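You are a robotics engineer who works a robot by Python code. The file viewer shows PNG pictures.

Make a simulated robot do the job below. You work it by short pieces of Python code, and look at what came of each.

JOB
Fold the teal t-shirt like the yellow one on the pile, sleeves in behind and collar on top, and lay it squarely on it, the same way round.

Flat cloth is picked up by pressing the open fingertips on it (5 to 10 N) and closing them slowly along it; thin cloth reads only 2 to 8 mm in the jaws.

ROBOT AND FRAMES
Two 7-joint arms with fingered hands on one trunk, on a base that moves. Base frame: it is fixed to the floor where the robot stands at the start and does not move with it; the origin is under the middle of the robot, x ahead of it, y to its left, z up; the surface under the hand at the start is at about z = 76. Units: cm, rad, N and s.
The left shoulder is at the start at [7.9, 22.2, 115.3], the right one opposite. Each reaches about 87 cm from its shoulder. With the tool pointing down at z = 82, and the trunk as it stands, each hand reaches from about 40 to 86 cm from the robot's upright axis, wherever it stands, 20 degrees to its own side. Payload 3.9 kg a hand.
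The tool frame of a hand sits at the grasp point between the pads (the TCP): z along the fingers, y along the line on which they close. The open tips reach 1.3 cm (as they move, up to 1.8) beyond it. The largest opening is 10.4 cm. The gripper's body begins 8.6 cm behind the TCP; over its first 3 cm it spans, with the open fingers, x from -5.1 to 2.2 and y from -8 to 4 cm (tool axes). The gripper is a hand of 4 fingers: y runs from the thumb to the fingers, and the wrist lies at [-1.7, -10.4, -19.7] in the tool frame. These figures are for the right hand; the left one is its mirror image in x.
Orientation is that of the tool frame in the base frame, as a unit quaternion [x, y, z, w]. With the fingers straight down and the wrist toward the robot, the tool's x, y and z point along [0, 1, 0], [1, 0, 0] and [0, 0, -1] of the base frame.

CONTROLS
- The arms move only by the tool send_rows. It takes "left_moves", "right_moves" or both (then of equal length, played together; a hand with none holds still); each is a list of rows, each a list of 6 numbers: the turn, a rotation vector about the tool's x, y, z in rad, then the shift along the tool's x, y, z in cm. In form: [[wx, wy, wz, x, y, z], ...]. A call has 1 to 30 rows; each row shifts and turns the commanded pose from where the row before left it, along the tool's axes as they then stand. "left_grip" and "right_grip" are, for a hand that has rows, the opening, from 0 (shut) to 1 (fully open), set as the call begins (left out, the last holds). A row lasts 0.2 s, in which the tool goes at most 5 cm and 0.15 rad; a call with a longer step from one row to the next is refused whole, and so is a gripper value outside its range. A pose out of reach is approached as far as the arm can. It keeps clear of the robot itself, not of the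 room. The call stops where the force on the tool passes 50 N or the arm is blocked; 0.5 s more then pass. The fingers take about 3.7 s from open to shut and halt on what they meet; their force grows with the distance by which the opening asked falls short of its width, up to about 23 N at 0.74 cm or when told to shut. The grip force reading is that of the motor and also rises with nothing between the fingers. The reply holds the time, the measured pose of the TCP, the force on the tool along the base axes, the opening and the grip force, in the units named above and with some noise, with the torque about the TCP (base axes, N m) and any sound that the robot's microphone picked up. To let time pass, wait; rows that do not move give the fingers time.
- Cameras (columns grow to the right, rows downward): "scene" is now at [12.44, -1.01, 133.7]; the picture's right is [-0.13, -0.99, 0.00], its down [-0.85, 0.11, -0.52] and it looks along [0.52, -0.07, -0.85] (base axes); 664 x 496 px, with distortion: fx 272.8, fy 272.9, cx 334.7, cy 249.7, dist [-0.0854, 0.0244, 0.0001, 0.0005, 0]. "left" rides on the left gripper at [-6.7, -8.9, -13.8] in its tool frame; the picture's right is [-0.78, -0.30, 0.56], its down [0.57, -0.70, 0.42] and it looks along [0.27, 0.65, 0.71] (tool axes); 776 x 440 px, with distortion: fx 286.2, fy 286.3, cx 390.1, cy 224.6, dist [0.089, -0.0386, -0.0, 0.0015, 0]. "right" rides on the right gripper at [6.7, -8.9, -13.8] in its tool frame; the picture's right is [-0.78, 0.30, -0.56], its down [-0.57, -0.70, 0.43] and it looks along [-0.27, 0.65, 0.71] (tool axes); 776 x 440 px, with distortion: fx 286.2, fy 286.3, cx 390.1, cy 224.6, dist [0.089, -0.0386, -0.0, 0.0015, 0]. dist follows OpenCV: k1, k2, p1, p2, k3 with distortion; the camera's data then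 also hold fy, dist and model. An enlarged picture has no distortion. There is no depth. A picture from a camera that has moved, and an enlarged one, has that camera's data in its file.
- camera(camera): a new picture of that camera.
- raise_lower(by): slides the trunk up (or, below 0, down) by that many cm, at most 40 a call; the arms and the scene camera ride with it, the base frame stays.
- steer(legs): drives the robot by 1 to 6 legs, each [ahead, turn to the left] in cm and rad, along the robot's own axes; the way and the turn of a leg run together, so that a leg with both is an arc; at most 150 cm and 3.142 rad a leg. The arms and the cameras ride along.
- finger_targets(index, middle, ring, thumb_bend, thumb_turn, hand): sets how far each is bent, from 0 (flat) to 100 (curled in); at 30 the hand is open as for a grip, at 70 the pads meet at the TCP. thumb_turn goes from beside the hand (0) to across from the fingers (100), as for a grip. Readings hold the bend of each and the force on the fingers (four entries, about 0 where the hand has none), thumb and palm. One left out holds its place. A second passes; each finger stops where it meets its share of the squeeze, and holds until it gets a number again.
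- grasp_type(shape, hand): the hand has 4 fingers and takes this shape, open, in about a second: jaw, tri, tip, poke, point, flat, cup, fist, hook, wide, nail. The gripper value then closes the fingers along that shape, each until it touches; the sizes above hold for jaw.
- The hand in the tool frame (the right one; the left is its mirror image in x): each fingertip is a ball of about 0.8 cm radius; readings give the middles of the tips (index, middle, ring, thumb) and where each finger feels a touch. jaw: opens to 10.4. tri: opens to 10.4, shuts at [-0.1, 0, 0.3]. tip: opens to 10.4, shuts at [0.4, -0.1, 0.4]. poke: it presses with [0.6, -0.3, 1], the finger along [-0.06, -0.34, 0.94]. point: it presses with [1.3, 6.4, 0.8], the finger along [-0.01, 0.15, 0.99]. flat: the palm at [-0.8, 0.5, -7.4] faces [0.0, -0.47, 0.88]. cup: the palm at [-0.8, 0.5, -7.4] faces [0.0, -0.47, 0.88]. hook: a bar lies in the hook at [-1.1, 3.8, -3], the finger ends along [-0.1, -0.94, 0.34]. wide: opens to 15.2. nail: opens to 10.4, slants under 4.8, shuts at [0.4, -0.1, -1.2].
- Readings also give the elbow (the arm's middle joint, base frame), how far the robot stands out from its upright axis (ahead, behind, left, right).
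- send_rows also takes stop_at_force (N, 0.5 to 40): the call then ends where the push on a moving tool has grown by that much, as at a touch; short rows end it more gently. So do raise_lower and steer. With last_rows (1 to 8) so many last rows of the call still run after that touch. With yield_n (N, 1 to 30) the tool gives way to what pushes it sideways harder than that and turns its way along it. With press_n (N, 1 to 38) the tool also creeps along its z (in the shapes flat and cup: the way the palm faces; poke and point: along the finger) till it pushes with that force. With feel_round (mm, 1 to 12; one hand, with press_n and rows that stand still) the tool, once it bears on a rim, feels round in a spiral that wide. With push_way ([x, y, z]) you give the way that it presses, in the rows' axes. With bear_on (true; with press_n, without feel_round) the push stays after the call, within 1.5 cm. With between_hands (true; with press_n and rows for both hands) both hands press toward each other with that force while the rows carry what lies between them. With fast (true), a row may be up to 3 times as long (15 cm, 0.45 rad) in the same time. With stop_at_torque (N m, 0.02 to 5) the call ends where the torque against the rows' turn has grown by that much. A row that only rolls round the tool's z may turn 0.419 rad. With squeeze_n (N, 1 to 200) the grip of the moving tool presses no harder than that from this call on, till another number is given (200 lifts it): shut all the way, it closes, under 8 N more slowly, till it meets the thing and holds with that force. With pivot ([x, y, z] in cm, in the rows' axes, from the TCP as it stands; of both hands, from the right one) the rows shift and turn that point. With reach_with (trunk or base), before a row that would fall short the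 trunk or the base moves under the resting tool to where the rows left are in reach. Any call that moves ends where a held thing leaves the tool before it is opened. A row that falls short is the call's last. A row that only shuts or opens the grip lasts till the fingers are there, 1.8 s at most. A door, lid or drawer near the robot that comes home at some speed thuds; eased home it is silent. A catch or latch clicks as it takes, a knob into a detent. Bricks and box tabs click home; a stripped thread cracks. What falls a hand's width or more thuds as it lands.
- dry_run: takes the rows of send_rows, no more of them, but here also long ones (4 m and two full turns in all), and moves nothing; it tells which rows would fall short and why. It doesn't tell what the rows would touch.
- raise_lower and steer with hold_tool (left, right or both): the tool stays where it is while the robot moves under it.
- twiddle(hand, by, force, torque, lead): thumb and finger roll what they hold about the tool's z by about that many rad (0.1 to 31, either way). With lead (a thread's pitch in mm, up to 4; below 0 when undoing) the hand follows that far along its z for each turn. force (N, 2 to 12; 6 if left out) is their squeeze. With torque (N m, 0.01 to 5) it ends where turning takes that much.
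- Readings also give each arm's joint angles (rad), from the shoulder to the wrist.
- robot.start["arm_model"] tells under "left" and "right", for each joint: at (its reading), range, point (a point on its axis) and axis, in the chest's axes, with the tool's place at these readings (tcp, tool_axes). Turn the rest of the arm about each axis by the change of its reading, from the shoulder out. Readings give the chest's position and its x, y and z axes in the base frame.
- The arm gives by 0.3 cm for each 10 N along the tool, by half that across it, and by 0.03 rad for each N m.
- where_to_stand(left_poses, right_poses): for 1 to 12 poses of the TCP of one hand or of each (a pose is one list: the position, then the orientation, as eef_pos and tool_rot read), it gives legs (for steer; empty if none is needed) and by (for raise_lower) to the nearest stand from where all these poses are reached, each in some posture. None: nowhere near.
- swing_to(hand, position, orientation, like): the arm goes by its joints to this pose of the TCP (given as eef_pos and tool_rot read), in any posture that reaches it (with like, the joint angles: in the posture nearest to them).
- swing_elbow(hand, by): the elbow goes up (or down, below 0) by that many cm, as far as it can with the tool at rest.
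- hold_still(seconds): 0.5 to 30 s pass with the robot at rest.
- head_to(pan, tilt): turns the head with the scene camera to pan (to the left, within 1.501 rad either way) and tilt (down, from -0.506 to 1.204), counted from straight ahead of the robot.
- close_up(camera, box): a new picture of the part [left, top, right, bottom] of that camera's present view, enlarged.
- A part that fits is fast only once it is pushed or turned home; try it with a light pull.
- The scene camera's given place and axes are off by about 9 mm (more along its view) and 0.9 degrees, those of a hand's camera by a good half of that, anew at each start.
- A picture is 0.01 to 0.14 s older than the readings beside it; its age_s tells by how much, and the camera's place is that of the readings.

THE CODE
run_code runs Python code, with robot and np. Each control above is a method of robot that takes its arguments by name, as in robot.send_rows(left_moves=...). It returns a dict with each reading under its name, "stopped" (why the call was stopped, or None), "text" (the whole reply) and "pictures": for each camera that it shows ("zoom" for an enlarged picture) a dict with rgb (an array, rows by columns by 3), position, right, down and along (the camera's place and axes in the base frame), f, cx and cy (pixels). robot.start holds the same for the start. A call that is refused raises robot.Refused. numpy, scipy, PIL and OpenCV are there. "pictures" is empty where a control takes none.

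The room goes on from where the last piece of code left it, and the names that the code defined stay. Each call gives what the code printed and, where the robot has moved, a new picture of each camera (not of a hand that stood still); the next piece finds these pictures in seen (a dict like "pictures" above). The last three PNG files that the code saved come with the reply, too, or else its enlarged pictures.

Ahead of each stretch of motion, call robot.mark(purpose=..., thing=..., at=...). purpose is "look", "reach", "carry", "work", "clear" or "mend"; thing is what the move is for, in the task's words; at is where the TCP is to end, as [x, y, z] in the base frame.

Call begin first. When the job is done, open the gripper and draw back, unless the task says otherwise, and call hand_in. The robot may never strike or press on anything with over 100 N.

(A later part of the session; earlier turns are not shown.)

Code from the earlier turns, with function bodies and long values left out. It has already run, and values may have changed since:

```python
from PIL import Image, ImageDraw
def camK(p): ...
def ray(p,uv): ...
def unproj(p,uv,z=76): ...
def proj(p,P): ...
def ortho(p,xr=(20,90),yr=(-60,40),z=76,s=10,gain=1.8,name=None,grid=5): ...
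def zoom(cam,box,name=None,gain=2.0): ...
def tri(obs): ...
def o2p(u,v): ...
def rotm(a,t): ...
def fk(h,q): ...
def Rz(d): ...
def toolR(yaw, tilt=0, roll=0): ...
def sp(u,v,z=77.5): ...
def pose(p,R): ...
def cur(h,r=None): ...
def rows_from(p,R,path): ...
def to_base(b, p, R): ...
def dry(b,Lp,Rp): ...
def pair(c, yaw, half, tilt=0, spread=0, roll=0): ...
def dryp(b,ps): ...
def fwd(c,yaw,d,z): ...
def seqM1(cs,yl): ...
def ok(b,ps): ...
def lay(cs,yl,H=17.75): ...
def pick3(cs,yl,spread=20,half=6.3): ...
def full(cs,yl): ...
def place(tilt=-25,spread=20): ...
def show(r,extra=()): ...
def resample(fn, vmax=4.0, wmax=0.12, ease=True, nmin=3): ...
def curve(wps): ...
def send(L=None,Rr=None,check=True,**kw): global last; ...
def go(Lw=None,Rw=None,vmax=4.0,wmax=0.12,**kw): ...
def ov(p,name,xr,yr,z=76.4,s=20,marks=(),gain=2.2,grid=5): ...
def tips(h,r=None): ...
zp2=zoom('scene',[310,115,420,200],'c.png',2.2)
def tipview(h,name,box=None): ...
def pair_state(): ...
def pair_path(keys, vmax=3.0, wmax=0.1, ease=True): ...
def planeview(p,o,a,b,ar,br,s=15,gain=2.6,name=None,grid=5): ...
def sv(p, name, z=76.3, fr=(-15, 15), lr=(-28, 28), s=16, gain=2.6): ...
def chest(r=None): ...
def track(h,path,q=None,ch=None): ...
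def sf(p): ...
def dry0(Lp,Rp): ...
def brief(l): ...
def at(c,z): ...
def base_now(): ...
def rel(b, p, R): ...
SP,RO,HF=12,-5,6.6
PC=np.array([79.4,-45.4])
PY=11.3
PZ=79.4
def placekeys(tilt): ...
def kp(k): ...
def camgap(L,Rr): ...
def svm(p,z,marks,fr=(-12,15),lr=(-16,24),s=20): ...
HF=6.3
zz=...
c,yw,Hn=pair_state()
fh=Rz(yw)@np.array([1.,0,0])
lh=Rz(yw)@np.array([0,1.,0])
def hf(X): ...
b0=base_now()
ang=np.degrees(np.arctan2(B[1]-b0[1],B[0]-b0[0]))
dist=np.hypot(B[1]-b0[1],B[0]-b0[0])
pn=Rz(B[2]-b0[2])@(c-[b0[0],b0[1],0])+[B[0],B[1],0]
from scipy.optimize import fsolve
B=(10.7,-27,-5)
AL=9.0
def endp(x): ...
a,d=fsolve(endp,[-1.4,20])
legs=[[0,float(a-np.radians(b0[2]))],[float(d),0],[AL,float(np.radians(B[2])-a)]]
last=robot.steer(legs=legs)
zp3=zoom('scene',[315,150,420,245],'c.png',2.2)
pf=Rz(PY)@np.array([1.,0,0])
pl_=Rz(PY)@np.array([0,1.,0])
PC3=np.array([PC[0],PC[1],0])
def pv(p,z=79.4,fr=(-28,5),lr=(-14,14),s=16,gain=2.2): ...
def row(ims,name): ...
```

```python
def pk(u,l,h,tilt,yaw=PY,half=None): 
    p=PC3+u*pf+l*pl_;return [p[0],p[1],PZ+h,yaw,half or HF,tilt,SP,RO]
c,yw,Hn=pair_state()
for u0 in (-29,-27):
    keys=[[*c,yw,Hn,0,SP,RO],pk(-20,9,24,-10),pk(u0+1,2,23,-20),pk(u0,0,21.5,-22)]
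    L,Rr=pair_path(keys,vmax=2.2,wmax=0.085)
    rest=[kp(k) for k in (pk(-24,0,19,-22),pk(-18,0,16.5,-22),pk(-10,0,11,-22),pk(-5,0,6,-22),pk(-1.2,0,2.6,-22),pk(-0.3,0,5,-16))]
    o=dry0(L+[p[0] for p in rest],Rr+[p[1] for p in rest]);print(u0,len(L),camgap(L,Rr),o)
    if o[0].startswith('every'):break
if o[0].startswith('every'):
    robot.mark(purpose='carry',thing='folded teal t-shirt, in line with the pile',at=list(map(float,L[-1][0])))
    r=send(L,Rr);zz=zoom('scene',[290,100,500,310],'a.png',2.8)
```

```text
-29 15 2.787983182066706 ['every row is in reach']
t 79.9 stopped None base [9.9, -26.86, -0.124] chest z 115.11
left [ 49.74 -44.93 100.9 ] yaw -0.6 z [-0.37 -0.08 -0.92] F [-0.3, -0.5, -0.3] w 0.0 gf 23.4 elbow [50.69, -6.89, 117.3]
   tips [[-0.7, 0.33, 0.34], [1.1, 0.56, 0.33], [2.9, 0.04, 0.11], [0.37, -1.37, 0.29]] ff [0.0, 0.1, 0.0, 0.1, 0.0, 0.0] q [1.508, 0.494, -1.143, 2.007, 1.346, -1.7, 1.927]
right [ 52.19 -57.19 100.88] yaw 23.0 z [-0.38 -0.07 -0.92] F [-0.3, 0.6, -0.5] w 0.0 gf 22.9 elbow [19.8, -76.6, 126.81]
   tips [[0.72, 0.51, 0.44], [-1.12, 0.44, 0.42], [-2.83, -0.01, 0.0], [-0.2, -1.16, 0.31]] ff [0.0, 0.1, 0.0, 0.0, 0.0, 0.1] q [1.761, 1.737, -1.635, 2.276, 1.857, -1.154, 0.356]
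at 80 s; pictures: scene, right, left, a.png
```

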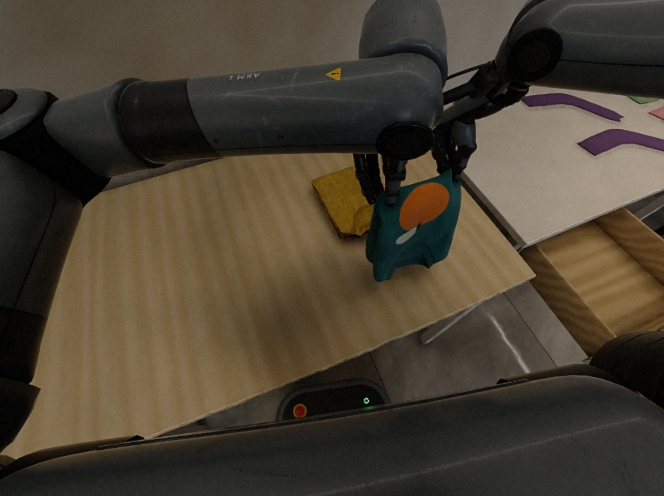

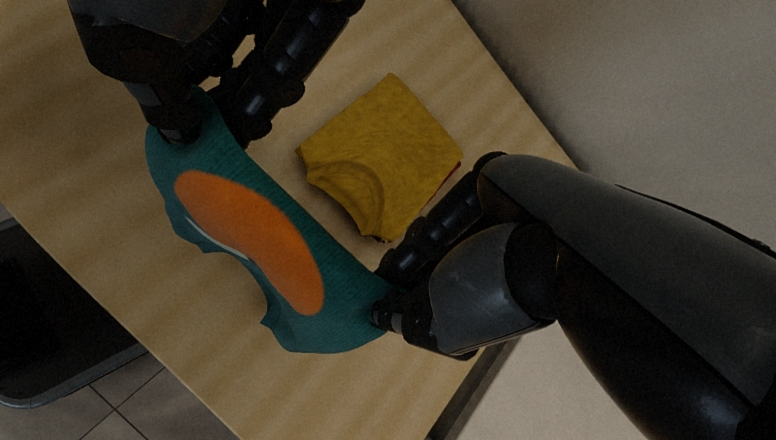

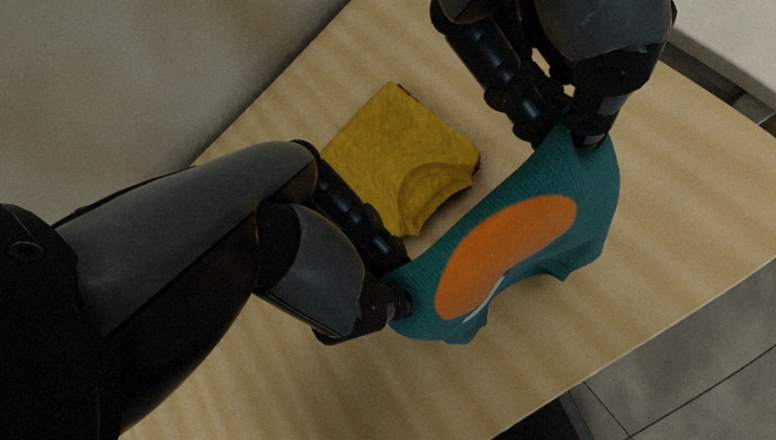

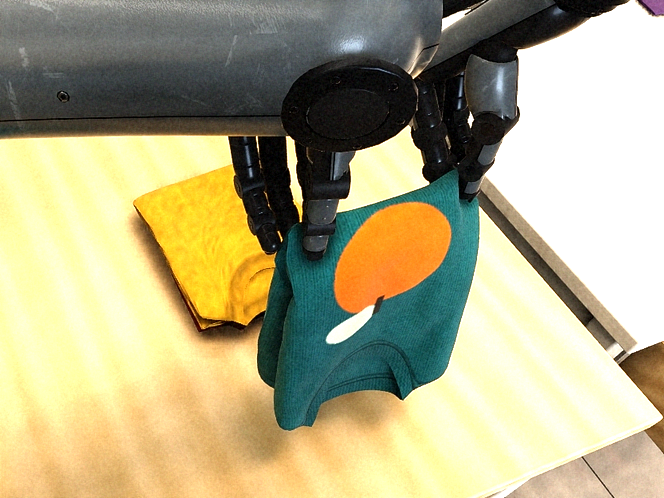

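```python
P10=dict(seen)
def pfm(X): d=np.array(X)-PC3;return np.round([d@pf,d@pl_,X[2]-PZ],1)
def onl(p,uv,l):
    c_,v=ray(p,[uv]);v=v[0];t=(l-(c_-PC3)@pl_)/(v@pl_);return c_+t*v
for l in (8,8.8,9.5): print(l,[pfm(onl(zz,uv,l)).tolist() for uv in ((272,388),(257,362),(272,290),(283,430))])
for k,o in {'tipL':[(zz,(310,427)),(seen['right'],(203,252))],'tipR':[(zz,(404,400)),(seen['left'],(565,281)),(seen['right'],(260,322))]}.items():
    X,e=tri(o);print(k,pfm(X),e)
zoom('scene',[350,190,430,290],'a.png',3.5)
row([pv(seen['left']),pv(seen['right'])],'b.png')
for ro in (-5,-8,-10,-12): a,b=pair([0,0,0],0,6.3,-22,SP,ro);print(ro,camgap([a],[b]))
```

```text
8 [[-31.8, 8.0, 4.0], [-28.9, 8.0, 4.3], [-29.1, 8.0, 15.6], [-34.7, 8.0, 0.4]]
8.8 [[-32.7, 8.8, 6.1], [-29.9, 8.8, 6.4], [-30.1, 8.8, 17.2], [-35.5, 8.8, 2.7]]
9.5 [[-33.5, 9.5, 7.9], [-30.8, 9.5, 8.2], [-31.0, 9.5, 18.7], [-36.2, 9.5, 4.7]]
tipL [-36.1   6.3   2.3] [0.12, 0.12]
tipR [-37.5  -3.2   2.1] [0.16, 0.38, 0.34]
-5 2.787983182066707
-8 4.311617270702593
-10 5.345892004358614
-12 6.393514129051537
at 81 s; pictures: a.png, b.png
```

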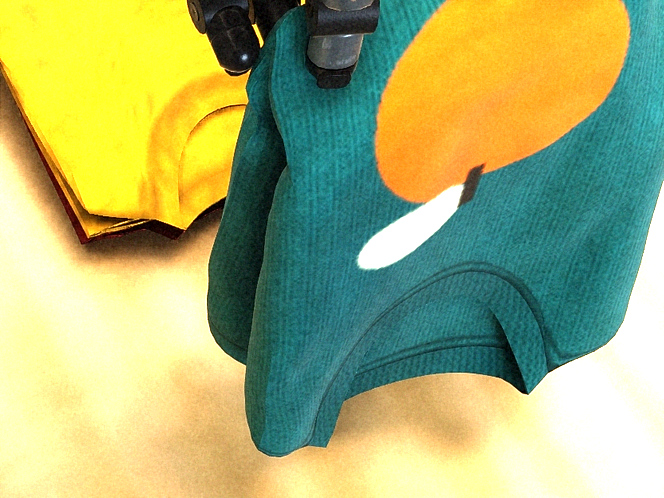

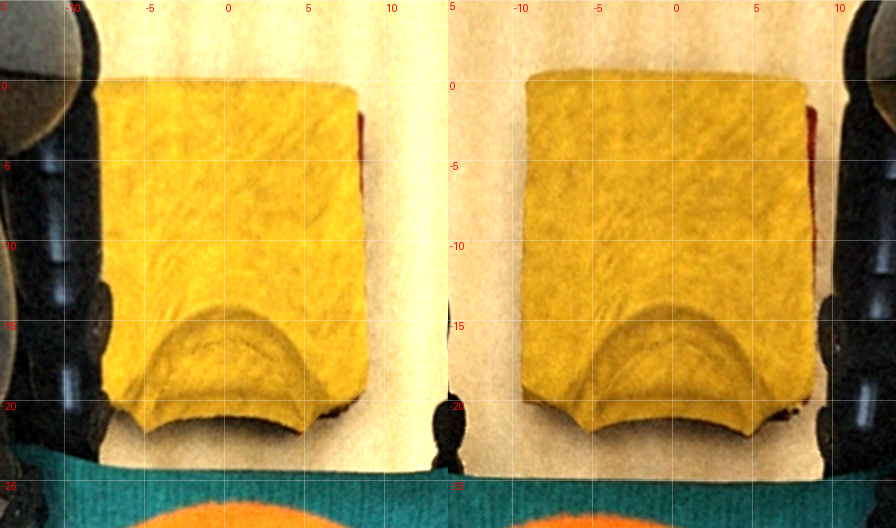

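```python
def pk(u,l,h,tilt,yaw=PY,ro=-9): 
    p=PC3+u*pf+l*pl_;return [p[0],p[1],PZ+h,yaw,HF,tilt,SP,ro]
c,yw,Hn=pair_state()
keys=[[*c,yw,Hn,-22,SP,-5],pk(-24.5,0.5,20.8,-22,PY,-8),pk(-21.2,0.7,19.2,-22),pk(-16,0.5,16,-22,PY+0.5),pk(-10.5,0.2,11.3,-22,PY+1.5),pk(-5.5,0,6.7,-22,PY+2.3),pk(-2.8,0,4.2,-22,PY+2.5)]
L,Rr=pair_path(keys,vmax=1.7,wmax=0.085)
rest=[kp(k) for k in (pk(-1.2,0,2.6,-22,PY+3),pk(-0.3,0,5,-16,PY+3))]
o=dry0(L+[p[0] for p in rest],Rr+[p[1] for p in rest]);print(len(L),camgap(L[4:],Rr[4:]),o)
if o[0].startswith('every'):
    robot.mark(purpose='carry',thing='folded teal t-shirt, lay it on the yellow one',at=list(map(float,L[-1][0])))
    r=send(L,Rr);zz=zoom('scene',[295,140,425,255],'a.png',2.8)
    P11=r['pictures'];row([pv(zz,80.8),pv(P11['left'],80.8),pv(P11['right'],80.8)],'b.png')
```

```text
22 4.649193949613526 ['right hand would fall short: row 23 (row 23: the arm is stretched; short by 0.8 cm and 0.0 rad; another posture of the arm reaches the last pose; with reach_with the robot looks for a place from which the rows are in reach)']
at 81 s; pictures: scene
```

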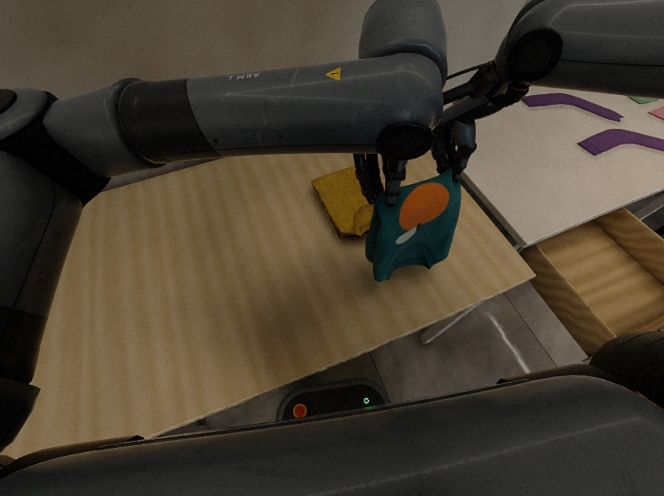

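```python
keys=[[*c,yw,Hn,-22,SP,-5],pk(-24.5,0.5,20.8,-22,PY,-8),pk(-21.2,0.7,19.2,-22),pk(-16,0.5,16,-22,PY+0.5),pk(-10.5,0.2,11.3,-22,PY+1.5),pk(-5.5,0,6.7,-21,PY+2.3),pk(-2.8,0,4.2,-19,PY+2.5)]
L,Rr=pair_path(keys,vmax=1.7,wmax=0.085)
rest=[kp(k) for k in (pk(-0.8,0,2.6,-16,PY+3),pk(0.2,0,5,-12,PY+3))]
o=dry0(L+[p[0] for p in rest],Rr+[p[1] for p in rest]);print(len(L),camgap(L[4:],Rr[4:]),o)
if o[0].startswith('every'):
    robot.mark(purpose='carry',thing='folded teal t-shirt, lay it on the yellow one',at=list(map(float,L[-1][0])))
    r=send(L,Rr);zz=zoom('scene',[295,140,425,255],'a.png',2.8)
    P11=r['pictures'];row([pv(zz,80.8),pv(P11['left'],80.8),pv(P11['right'],80.8)],'b.png')
```

```text
22 4.649193949613526 ['every row is in reach']
t 86.2 stopped None base [9.9, -26.86, -0.124] chest z 115.05
left [ 75.12 -39.91  83.59] yaw 1.3 z [-0.32 -0.17 -0.93] F [-0.3, -0.8, -0.1] w 0.0 gf 23.0 elbow [49.9, -7.61, 109.8]
   tips [[-0.7, 0.33, 0.34], [1.1, 0.56, 0.33], [2.9, 0.04, 0.11], [0.37, -1.37, 0.29]] ff [0.1, 0.0, 0.1, 0.0, 0.0, 0.0] q [1.304, 0.398, -1.335, 1.192, 1.133, -1.168, 1.34]
right [ 78.19 -52.    83.69] yaw 25.9 z [-0.35  0.   -0.94] F [-0.6, 0.5, -0.4] w 0.0 gf 22.7 elbow [43.01, -60.8, 114.61]
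   tips [[0.72, 0.51, 0.44], [-1.12, 0.44, 0.42], [-2.83, -0.01, 0.0], [-0.2, -1.16, 0.31]] ff [0.1, 0.1, 0.1, 0.0, 0.0, 0.1] q [1.414, 0.646, -1.545, 0.871, 1.927, -1.005, -0.098]
Traceback (most recent call last):
  File "code43", line 9, in <module>
    P11=r['pictures'];row([pv(zz,80.8),pv(P11['left'],80.8),pv(P11['right'],80.8)],'b.png')
                                          ~~~^^^^^^^^
KeyError: 'left'
at 86 s; pictures: scene, right, left, a.png
```

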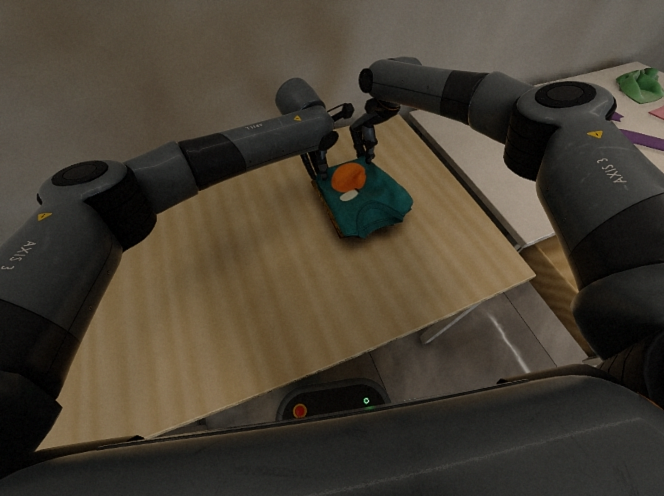

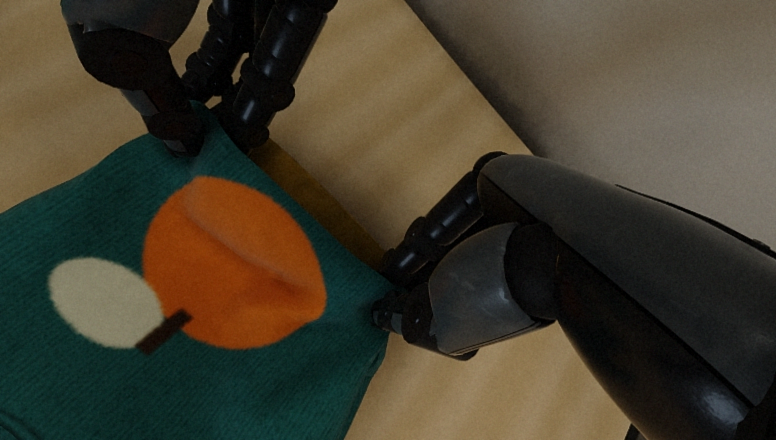

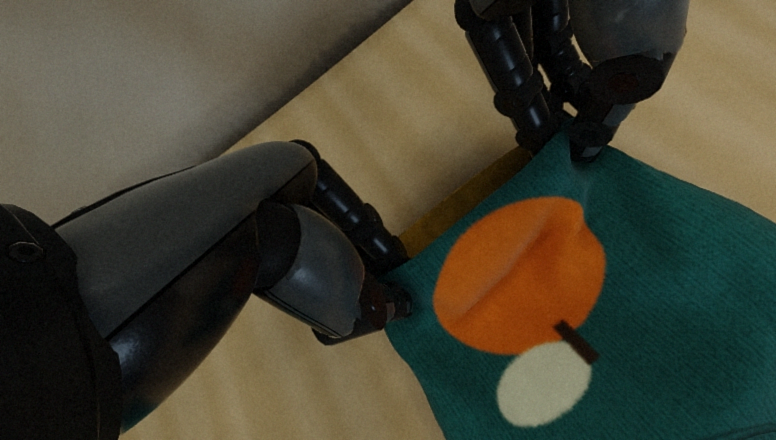

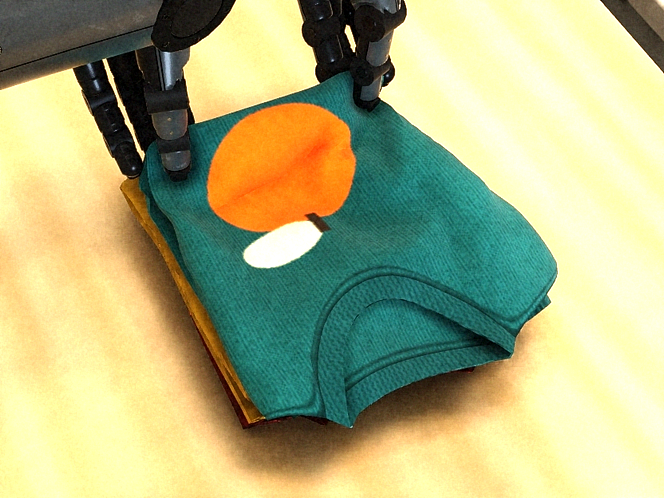

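```python
P11=dict(seen)
row([pv(zz,81),pv(P11['left'],81.5),pv(P11['right'],81.5)],'a.png')
row([pv(zp3,79.4),pv(zz,79.4)],'b.png')
X,e=tri([(zz,(317,222)),(seen['left'],(576,341)),(seen['right'],(164,331))]);print('stem',pfm(X),e)
X,e=tri([(seen['left'],(576,341)),(seen['right'],(164,331))]);print('stem',pfm(X),e)
```

```text
stem [-11.4   0.5   3.2] [0.11, 0.41, 0.35]
stem [-11.    0.4   4.9] [0.25, 0.25]
at 86 s; pictures: a.png, b.png
```

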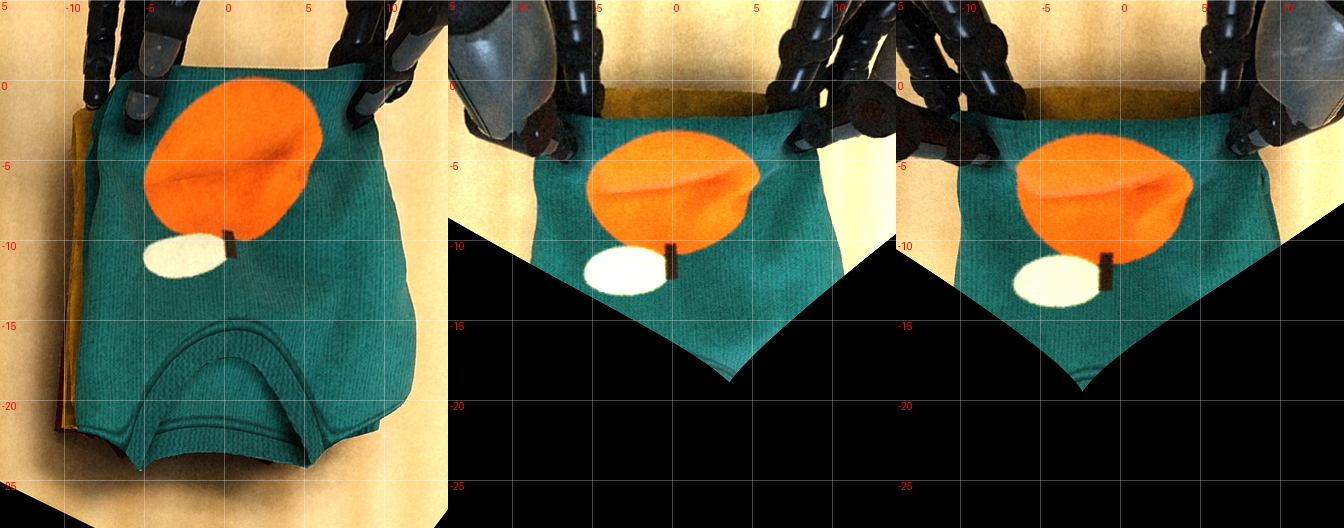

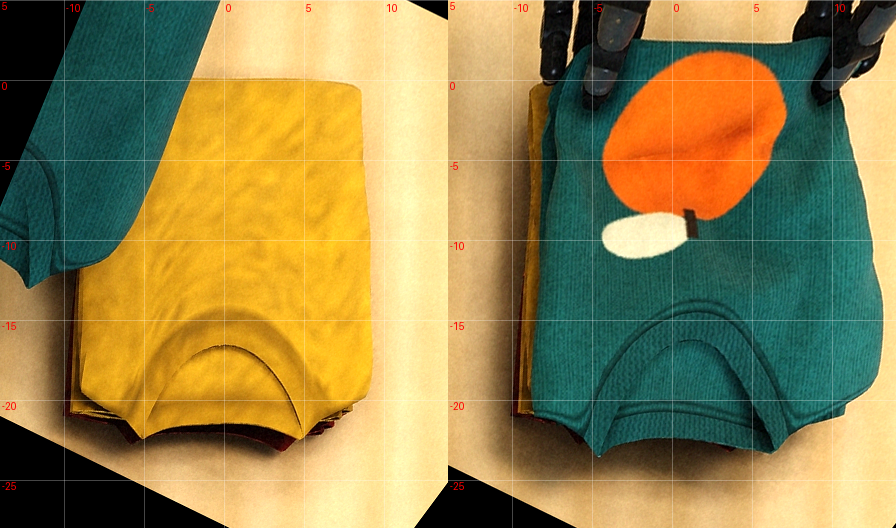

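```python
zoom('scene',[360,165,420,235],'a.png',3.2);zoom('right',[250,290,450,440],'b.png',3.5);zoom('left',[570,120,776,300],'c.png',3.2)
```

```text
at 86 s; pictures: a.png, b.png, c.png
```

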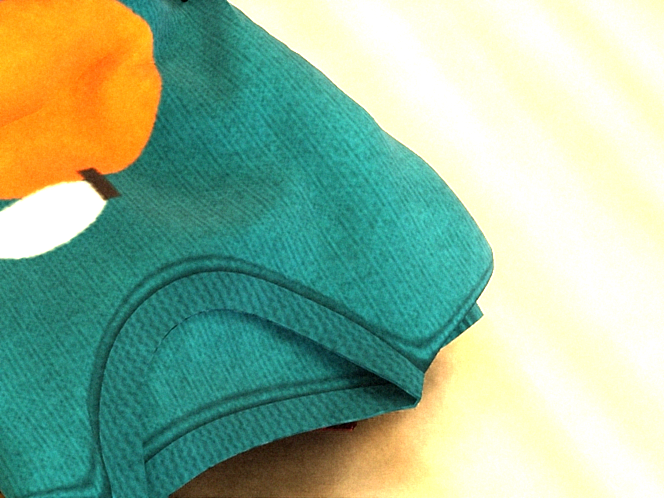

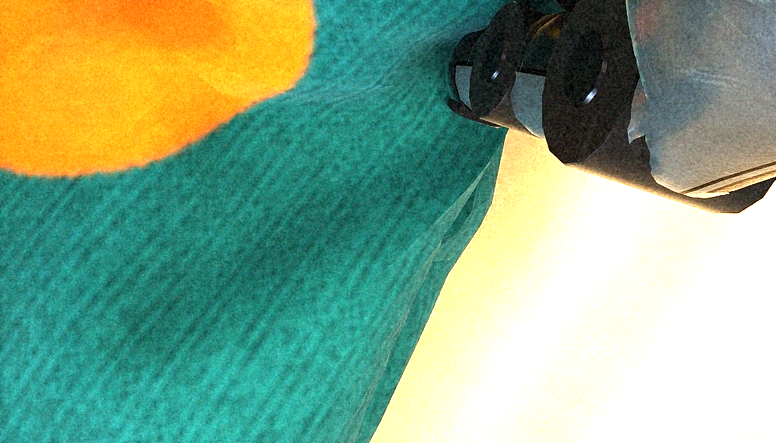

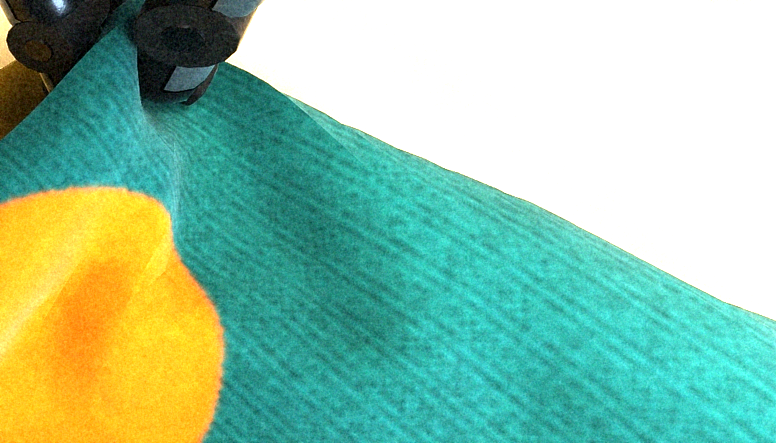

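```python
c,yw,Hn=pair_state()
keys=[[*c,yw,Hn,-19,SP,-9],pk(-0.8,0.5,3.2,-16,PY+1.8)]
L,Rr=pair_path(keys,vmax=0.9,wmax=0.05)
rel_=[kp(k) for k in (pk(-0.8,0.5,3.2,-16,PY+1.8),pk(-0.7,0.5,3.2,-15.5,PY+1.8),pk(-0.45,0.5,3.2,-14.7,PY+1.8),pk(-0.2,0.5,3.2,-14,PY+1.8),pk(0.05,0.5,3.3,-13.3,PY+1.8),pk(0.2,0.5,3.6,-13,PY+1.8),pk(0.4,0.5,4.6,-12,PY+1.8),pk(0.7,0.5,6.2,-10,PY+1.8),pk(0.7,0.5,8.2,-8,PY+1.8),pk(0.3,0.5,10.2,-5,PY+1.8),pk(0,0.5,11.2,-4,PY+1.8))]
o=dry0(L+[p[0] for p in rel_],Rr+[p[1] for p in rel_]);print(len(L),o)
if o[0].startswith('every'):
    robot.mark(purpose='carry',thing='folded teal t-shirt, set the fold down on the pile',at=list(map(float,L[-1][0])))
    r=send(L,Rr)
    robot.mark(purpose='clear',thing='folded teal t-shirt',at=list(map(float,rel_[-1][0][0])))
    r=send([p[0] for p in rel_],[p[1] for p in rel_],left_grip=0.3,right_grip=0.3)
    zz=zoom('scene',[295,140,425,255],'a.png',2.8)
```

```text
5 ['every row is in reach']
t 87.7 stopped None base [9.9, -26.86, -0.124] chest z 115.04
left [ 77.07 -38.89  82.6 ] yaw 1.6 z [-0.27 -0.16 -0.95] F [-0.5, -1.0, -0.1] w 0.0 gf 22.4 elbow [49.81, -7.69, 109.4]
   tips [[-0.7, 0.33, 0.34], [1.1, 0.56, 0.33], [2.9, 0.04, 0.11], [0.37, -1.37, 0.29]] ff [0.0, 0.0, 0.0, 0.0, 0.0, 0.1] q [1.293, 0.389, -1.356, 1.143, 1.084, -1.117, 1.325]
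right [ 79.91 -51.23  82.7 ] yaw 25.2 z [-0.32  0.02 -0.95] F [-1.3, 0.4, 1.4] w 0.0 gf 23.2 elbow [43.71, -58.62, 113.19]
   tips [[0.72, 0.51, 0.44], [-1.12, 0.44, 0.42], [-2.83, -0.01, 0.0], [-0.2, -1.16, 0.31]] ff [0.1, 0.1, 0.1, 0.1, 0.0, 0.0] q [1.389, 0.557, -1.504, 0.728, 1.923, -0.984, -0.154]
t 90.4 stopped None base [9.9, -26.86, -0.124] chest z 114.98
left [ 77.84 -38.76  90.56] yaw 1.2 z [-0.07 -0.15 -0.99] F [0.1, 0.0, -0.1] w 3.0 gf 0.0 elbow [50.4, -4.3, 112.51]
   tips [[-0.94, 2.27, 0.37], [1.07, 2.43, 0.43], [3.11, 2.31, -0.01], [0.0, -2.41, 0.36]] ff [0.0, 0.1, 0.1, 0.0, 0.0, 0.0] q [1.358, 0.536, -1.353, 1.41, 0.909, -1.169, 1.489]
right [ 80.7  -51.09  90.51] yaw 25.2 z [-0.13  0.12 -0.99] F [-0.1, 0.0, -0.7] w 3.12 gf 0.1 elbow [40.6, -65.41, 118.5]
   tips [[0.91, 2.34, 0.39], [-1.09, 2.32, 0.4], [-3.15, 2.38, 0.07], [0.04, -2.54, 0.34]] ff [0.1, 0.0, 0.1, 0.1, 0.0, 0.0] q [1.485, 0.859, -1.559, 1.159, 1.951, -0.764, -0.033]
at 90 s; pictures: scene, right, left, a.png
```

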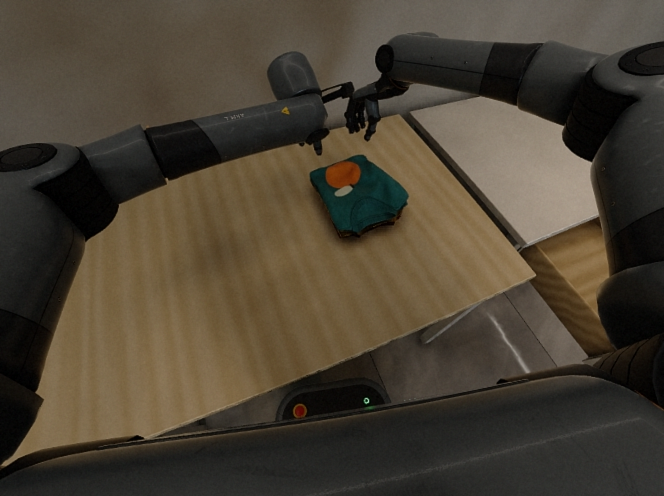

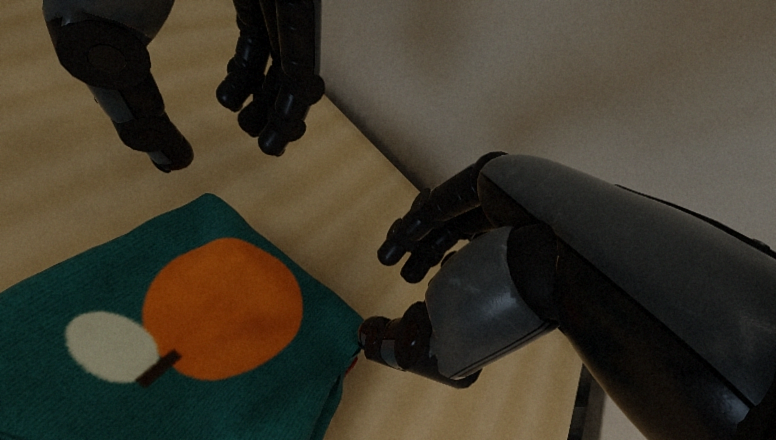

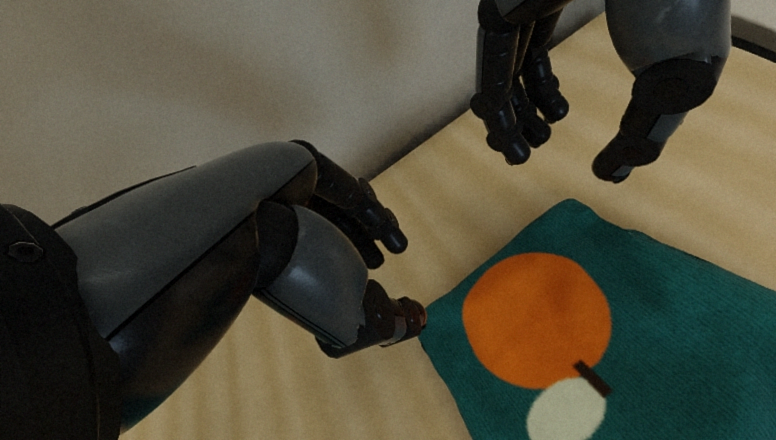

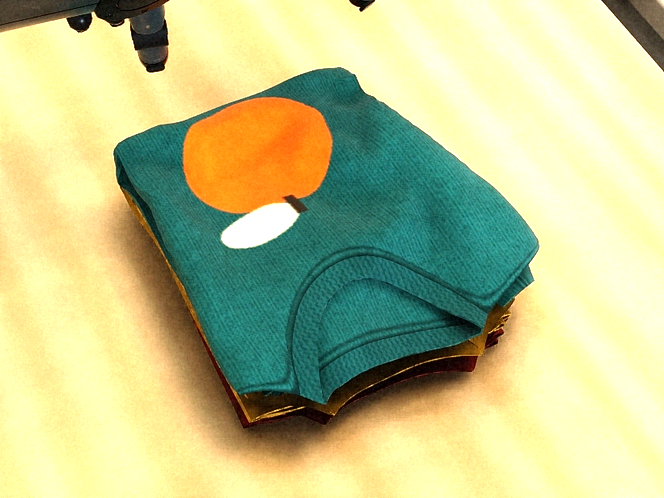

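```python
c,yw,Hn=pair_state()
e=PC3-22*pf+3*pl_
keys=[[*c,yw,Hn,-4,SP,-9],[*at(PC3-7*pf+1*pl_,97),10,9.5,-2,8,-5],[*at(e,102),5,15,0,2,0]]
L,Rr=pair_path(keys,vmax=3.5,wmax=0.1);print(len(L),camgap(L,Rr))
robot.mark(purpose='clear',thing='folded teal t-shirt',at=list(map(float,L[-1][0])))
r=send(L,Rr,left_grip=1.0,right_grip=1.0)
```

```text
10 7.427882255104407
t 93.6 stopped None base [9.9, -26.86, -0.124] chest z 115.02
left [ 56.03 -31.8  101.92] yaw 2.5 z [ 0. -0. -1.] F [-0.4, 0.1, 0.4] w 10.1 gf 0.0 elbow [48.61, 4.4, 118.38]
   tips [[-1.19, 5.95, 0.28], [1.09, 6.04, 0.37], [3.52, 5.94, 0.03], [0.07, -6.02, 0.03]] ff [0.0, 0.0, 0.1, 0.0, 0.0, 0.0] q [1.435, 0.89, -1.213, 2.37, 1.021, -1.77, 1.878]
right [ 58.55 -61.63 102.03] yaw 6.9 z [-0. -0. -1.] F [0.1, -0.1, -0.2] w 9.48 gf 0.0 elbow [15.71, -77.1, 125.8]
   tips [[1.22, 5.87, 0.38], [-1.08, 6.02, 0.39], [-3.44, 5.89, 0.13], [0.03, -6.01, 0.18]] ff [0.0, 0.0, 0.0, 0.0, 0.0, 0.1] q [1.749, 1.88, -1.754, 2.34, 1.384, -0.819, 0.688]
at 94 s; pictures: scene, right, left
```

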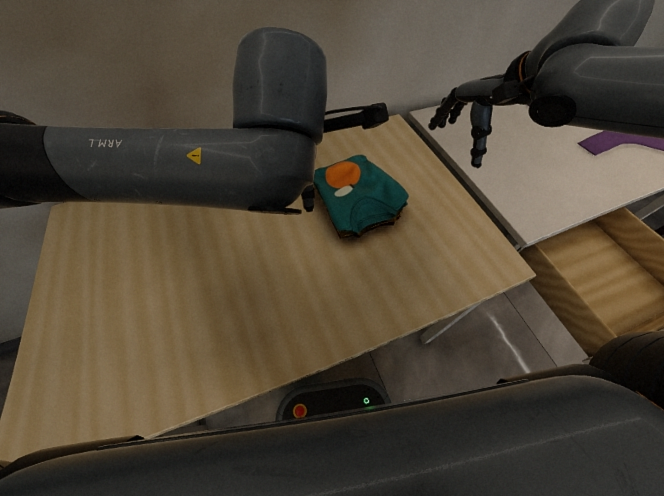

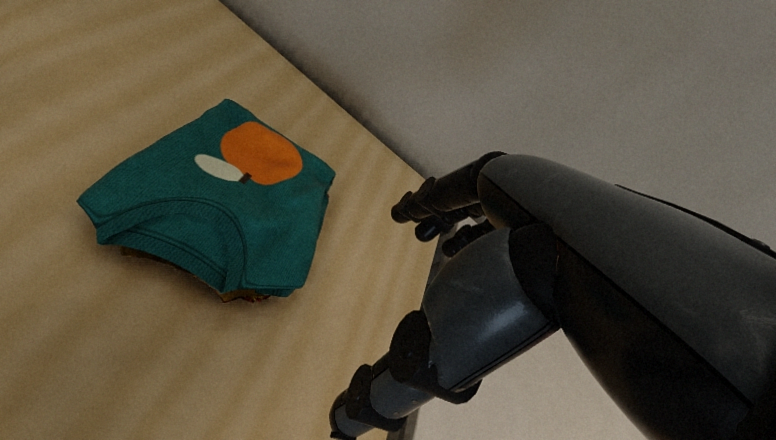

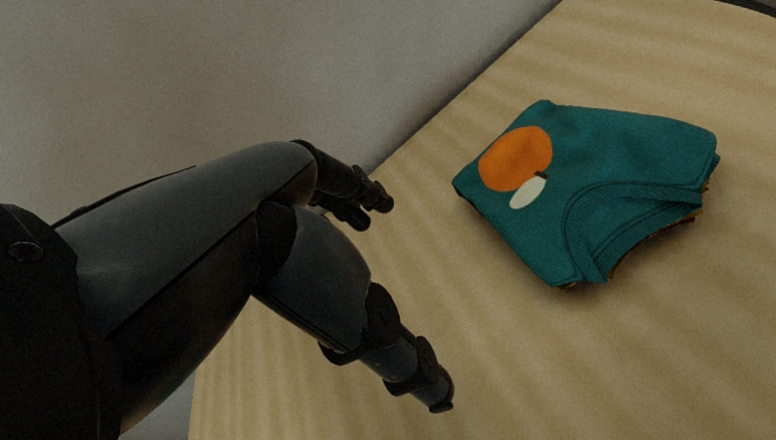

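```python
zL=zoom('left',[440,85,740,305]);zR=zoom('right',[60,85,360,315]);zS=zoom('scene',[295,140,425,255])
yo=[(0,-8.7),(0,8.5),(-19.6,9.2),(-22.3,4.9),(-21.3,0),(-22.3,-5.1),(-19.4,-9),(0,-8.7)]
def pvo(p,z):
    I=pv(p,z,fr=(-27,5),lr=(-14,14),s=15,gain=2.4);D=ImageDraw.Draw(I);D.line([((b+14)*15,(5-a)*15) for a,b in yo],fill=(255,0,0),width=1);return I
row([pvo(zL,82),pvo(zR,82),pvo(zS,82)],'a.png')
Image.fromarray(np.clip(zL['rgb']*2.6,0,255).astype(np.uint8)).save('b.png');Image.fromarray(np.clip(zR['rgb']*2.6,0,255).astype(np.uint8)).save('c.png')
for k,o in {'stem':[(seen['left'],(541,176)),(seen['right'],(245,178))],'tipL':[(seen['left'],(603,283)),(seen['right'],(99,243))],'tipR':[(seen['left'],(702,206)),(seen['right'],(222,293))],'farL':[(seen['left'],(453,181)),(seen['right'],(227,99))],'farR':[(seen['left'],(543,100)),(seen['right'],(335,173))],'shL':[(seen['left'],(558,288)),(seen['right'],(77,201))],'shR':[(seen['left'],(716,137)),(seen['right'],(302,286))]}.items():
    X,e=tri(o);print(k,pfm(X),e)
```

```text
stem [-10.    1.3   3.9] [0.05, 0.05]
tipL [-22.9   6.5   3.6] [0.19, 0.19]
tipR [-22.5  -3.9   3.1] [0.2, 0.2]
farL [-1.7  8.5  4.6] [0.15, 0.15]
farR [-0.6 -7.5  3.3] [0.19, 0.19]
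shL [-21.1   9.6   4.5] [0.02, 0.02]
shR [-18.1 -10.8   2.1] [0.02, 0.02]
at 96 s; pictures: a.png, b.png, c.png
```

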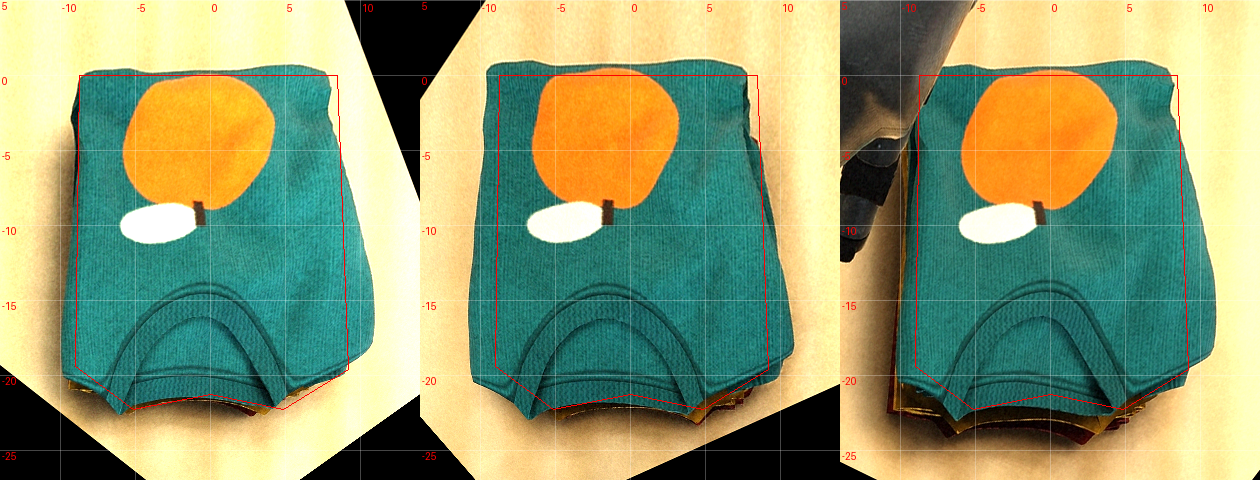

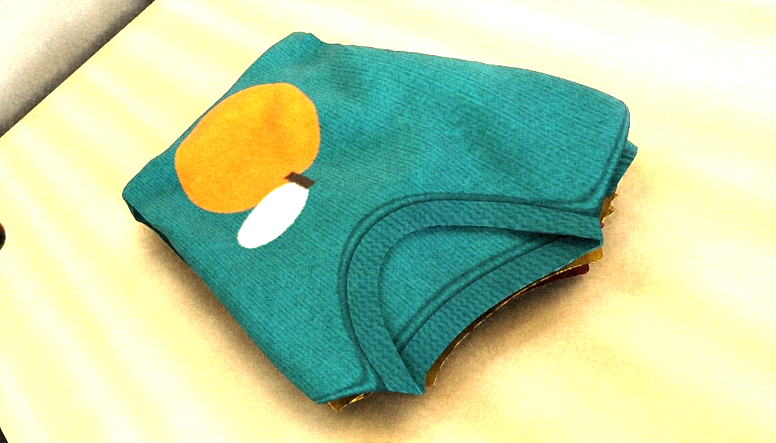

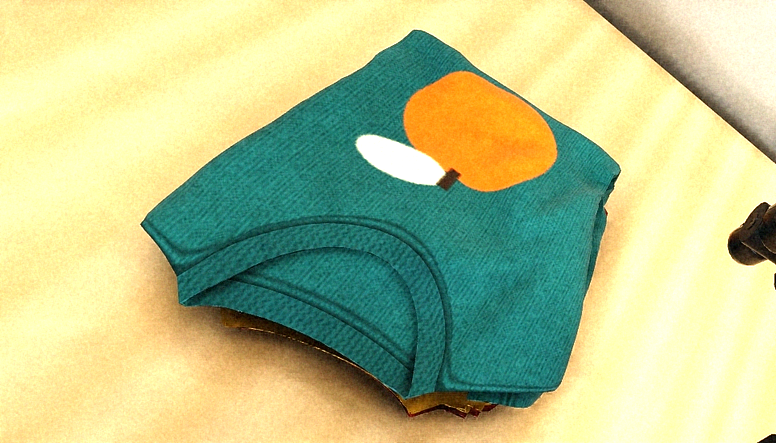

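Request:
hand_in()

```text
Handed in.
```

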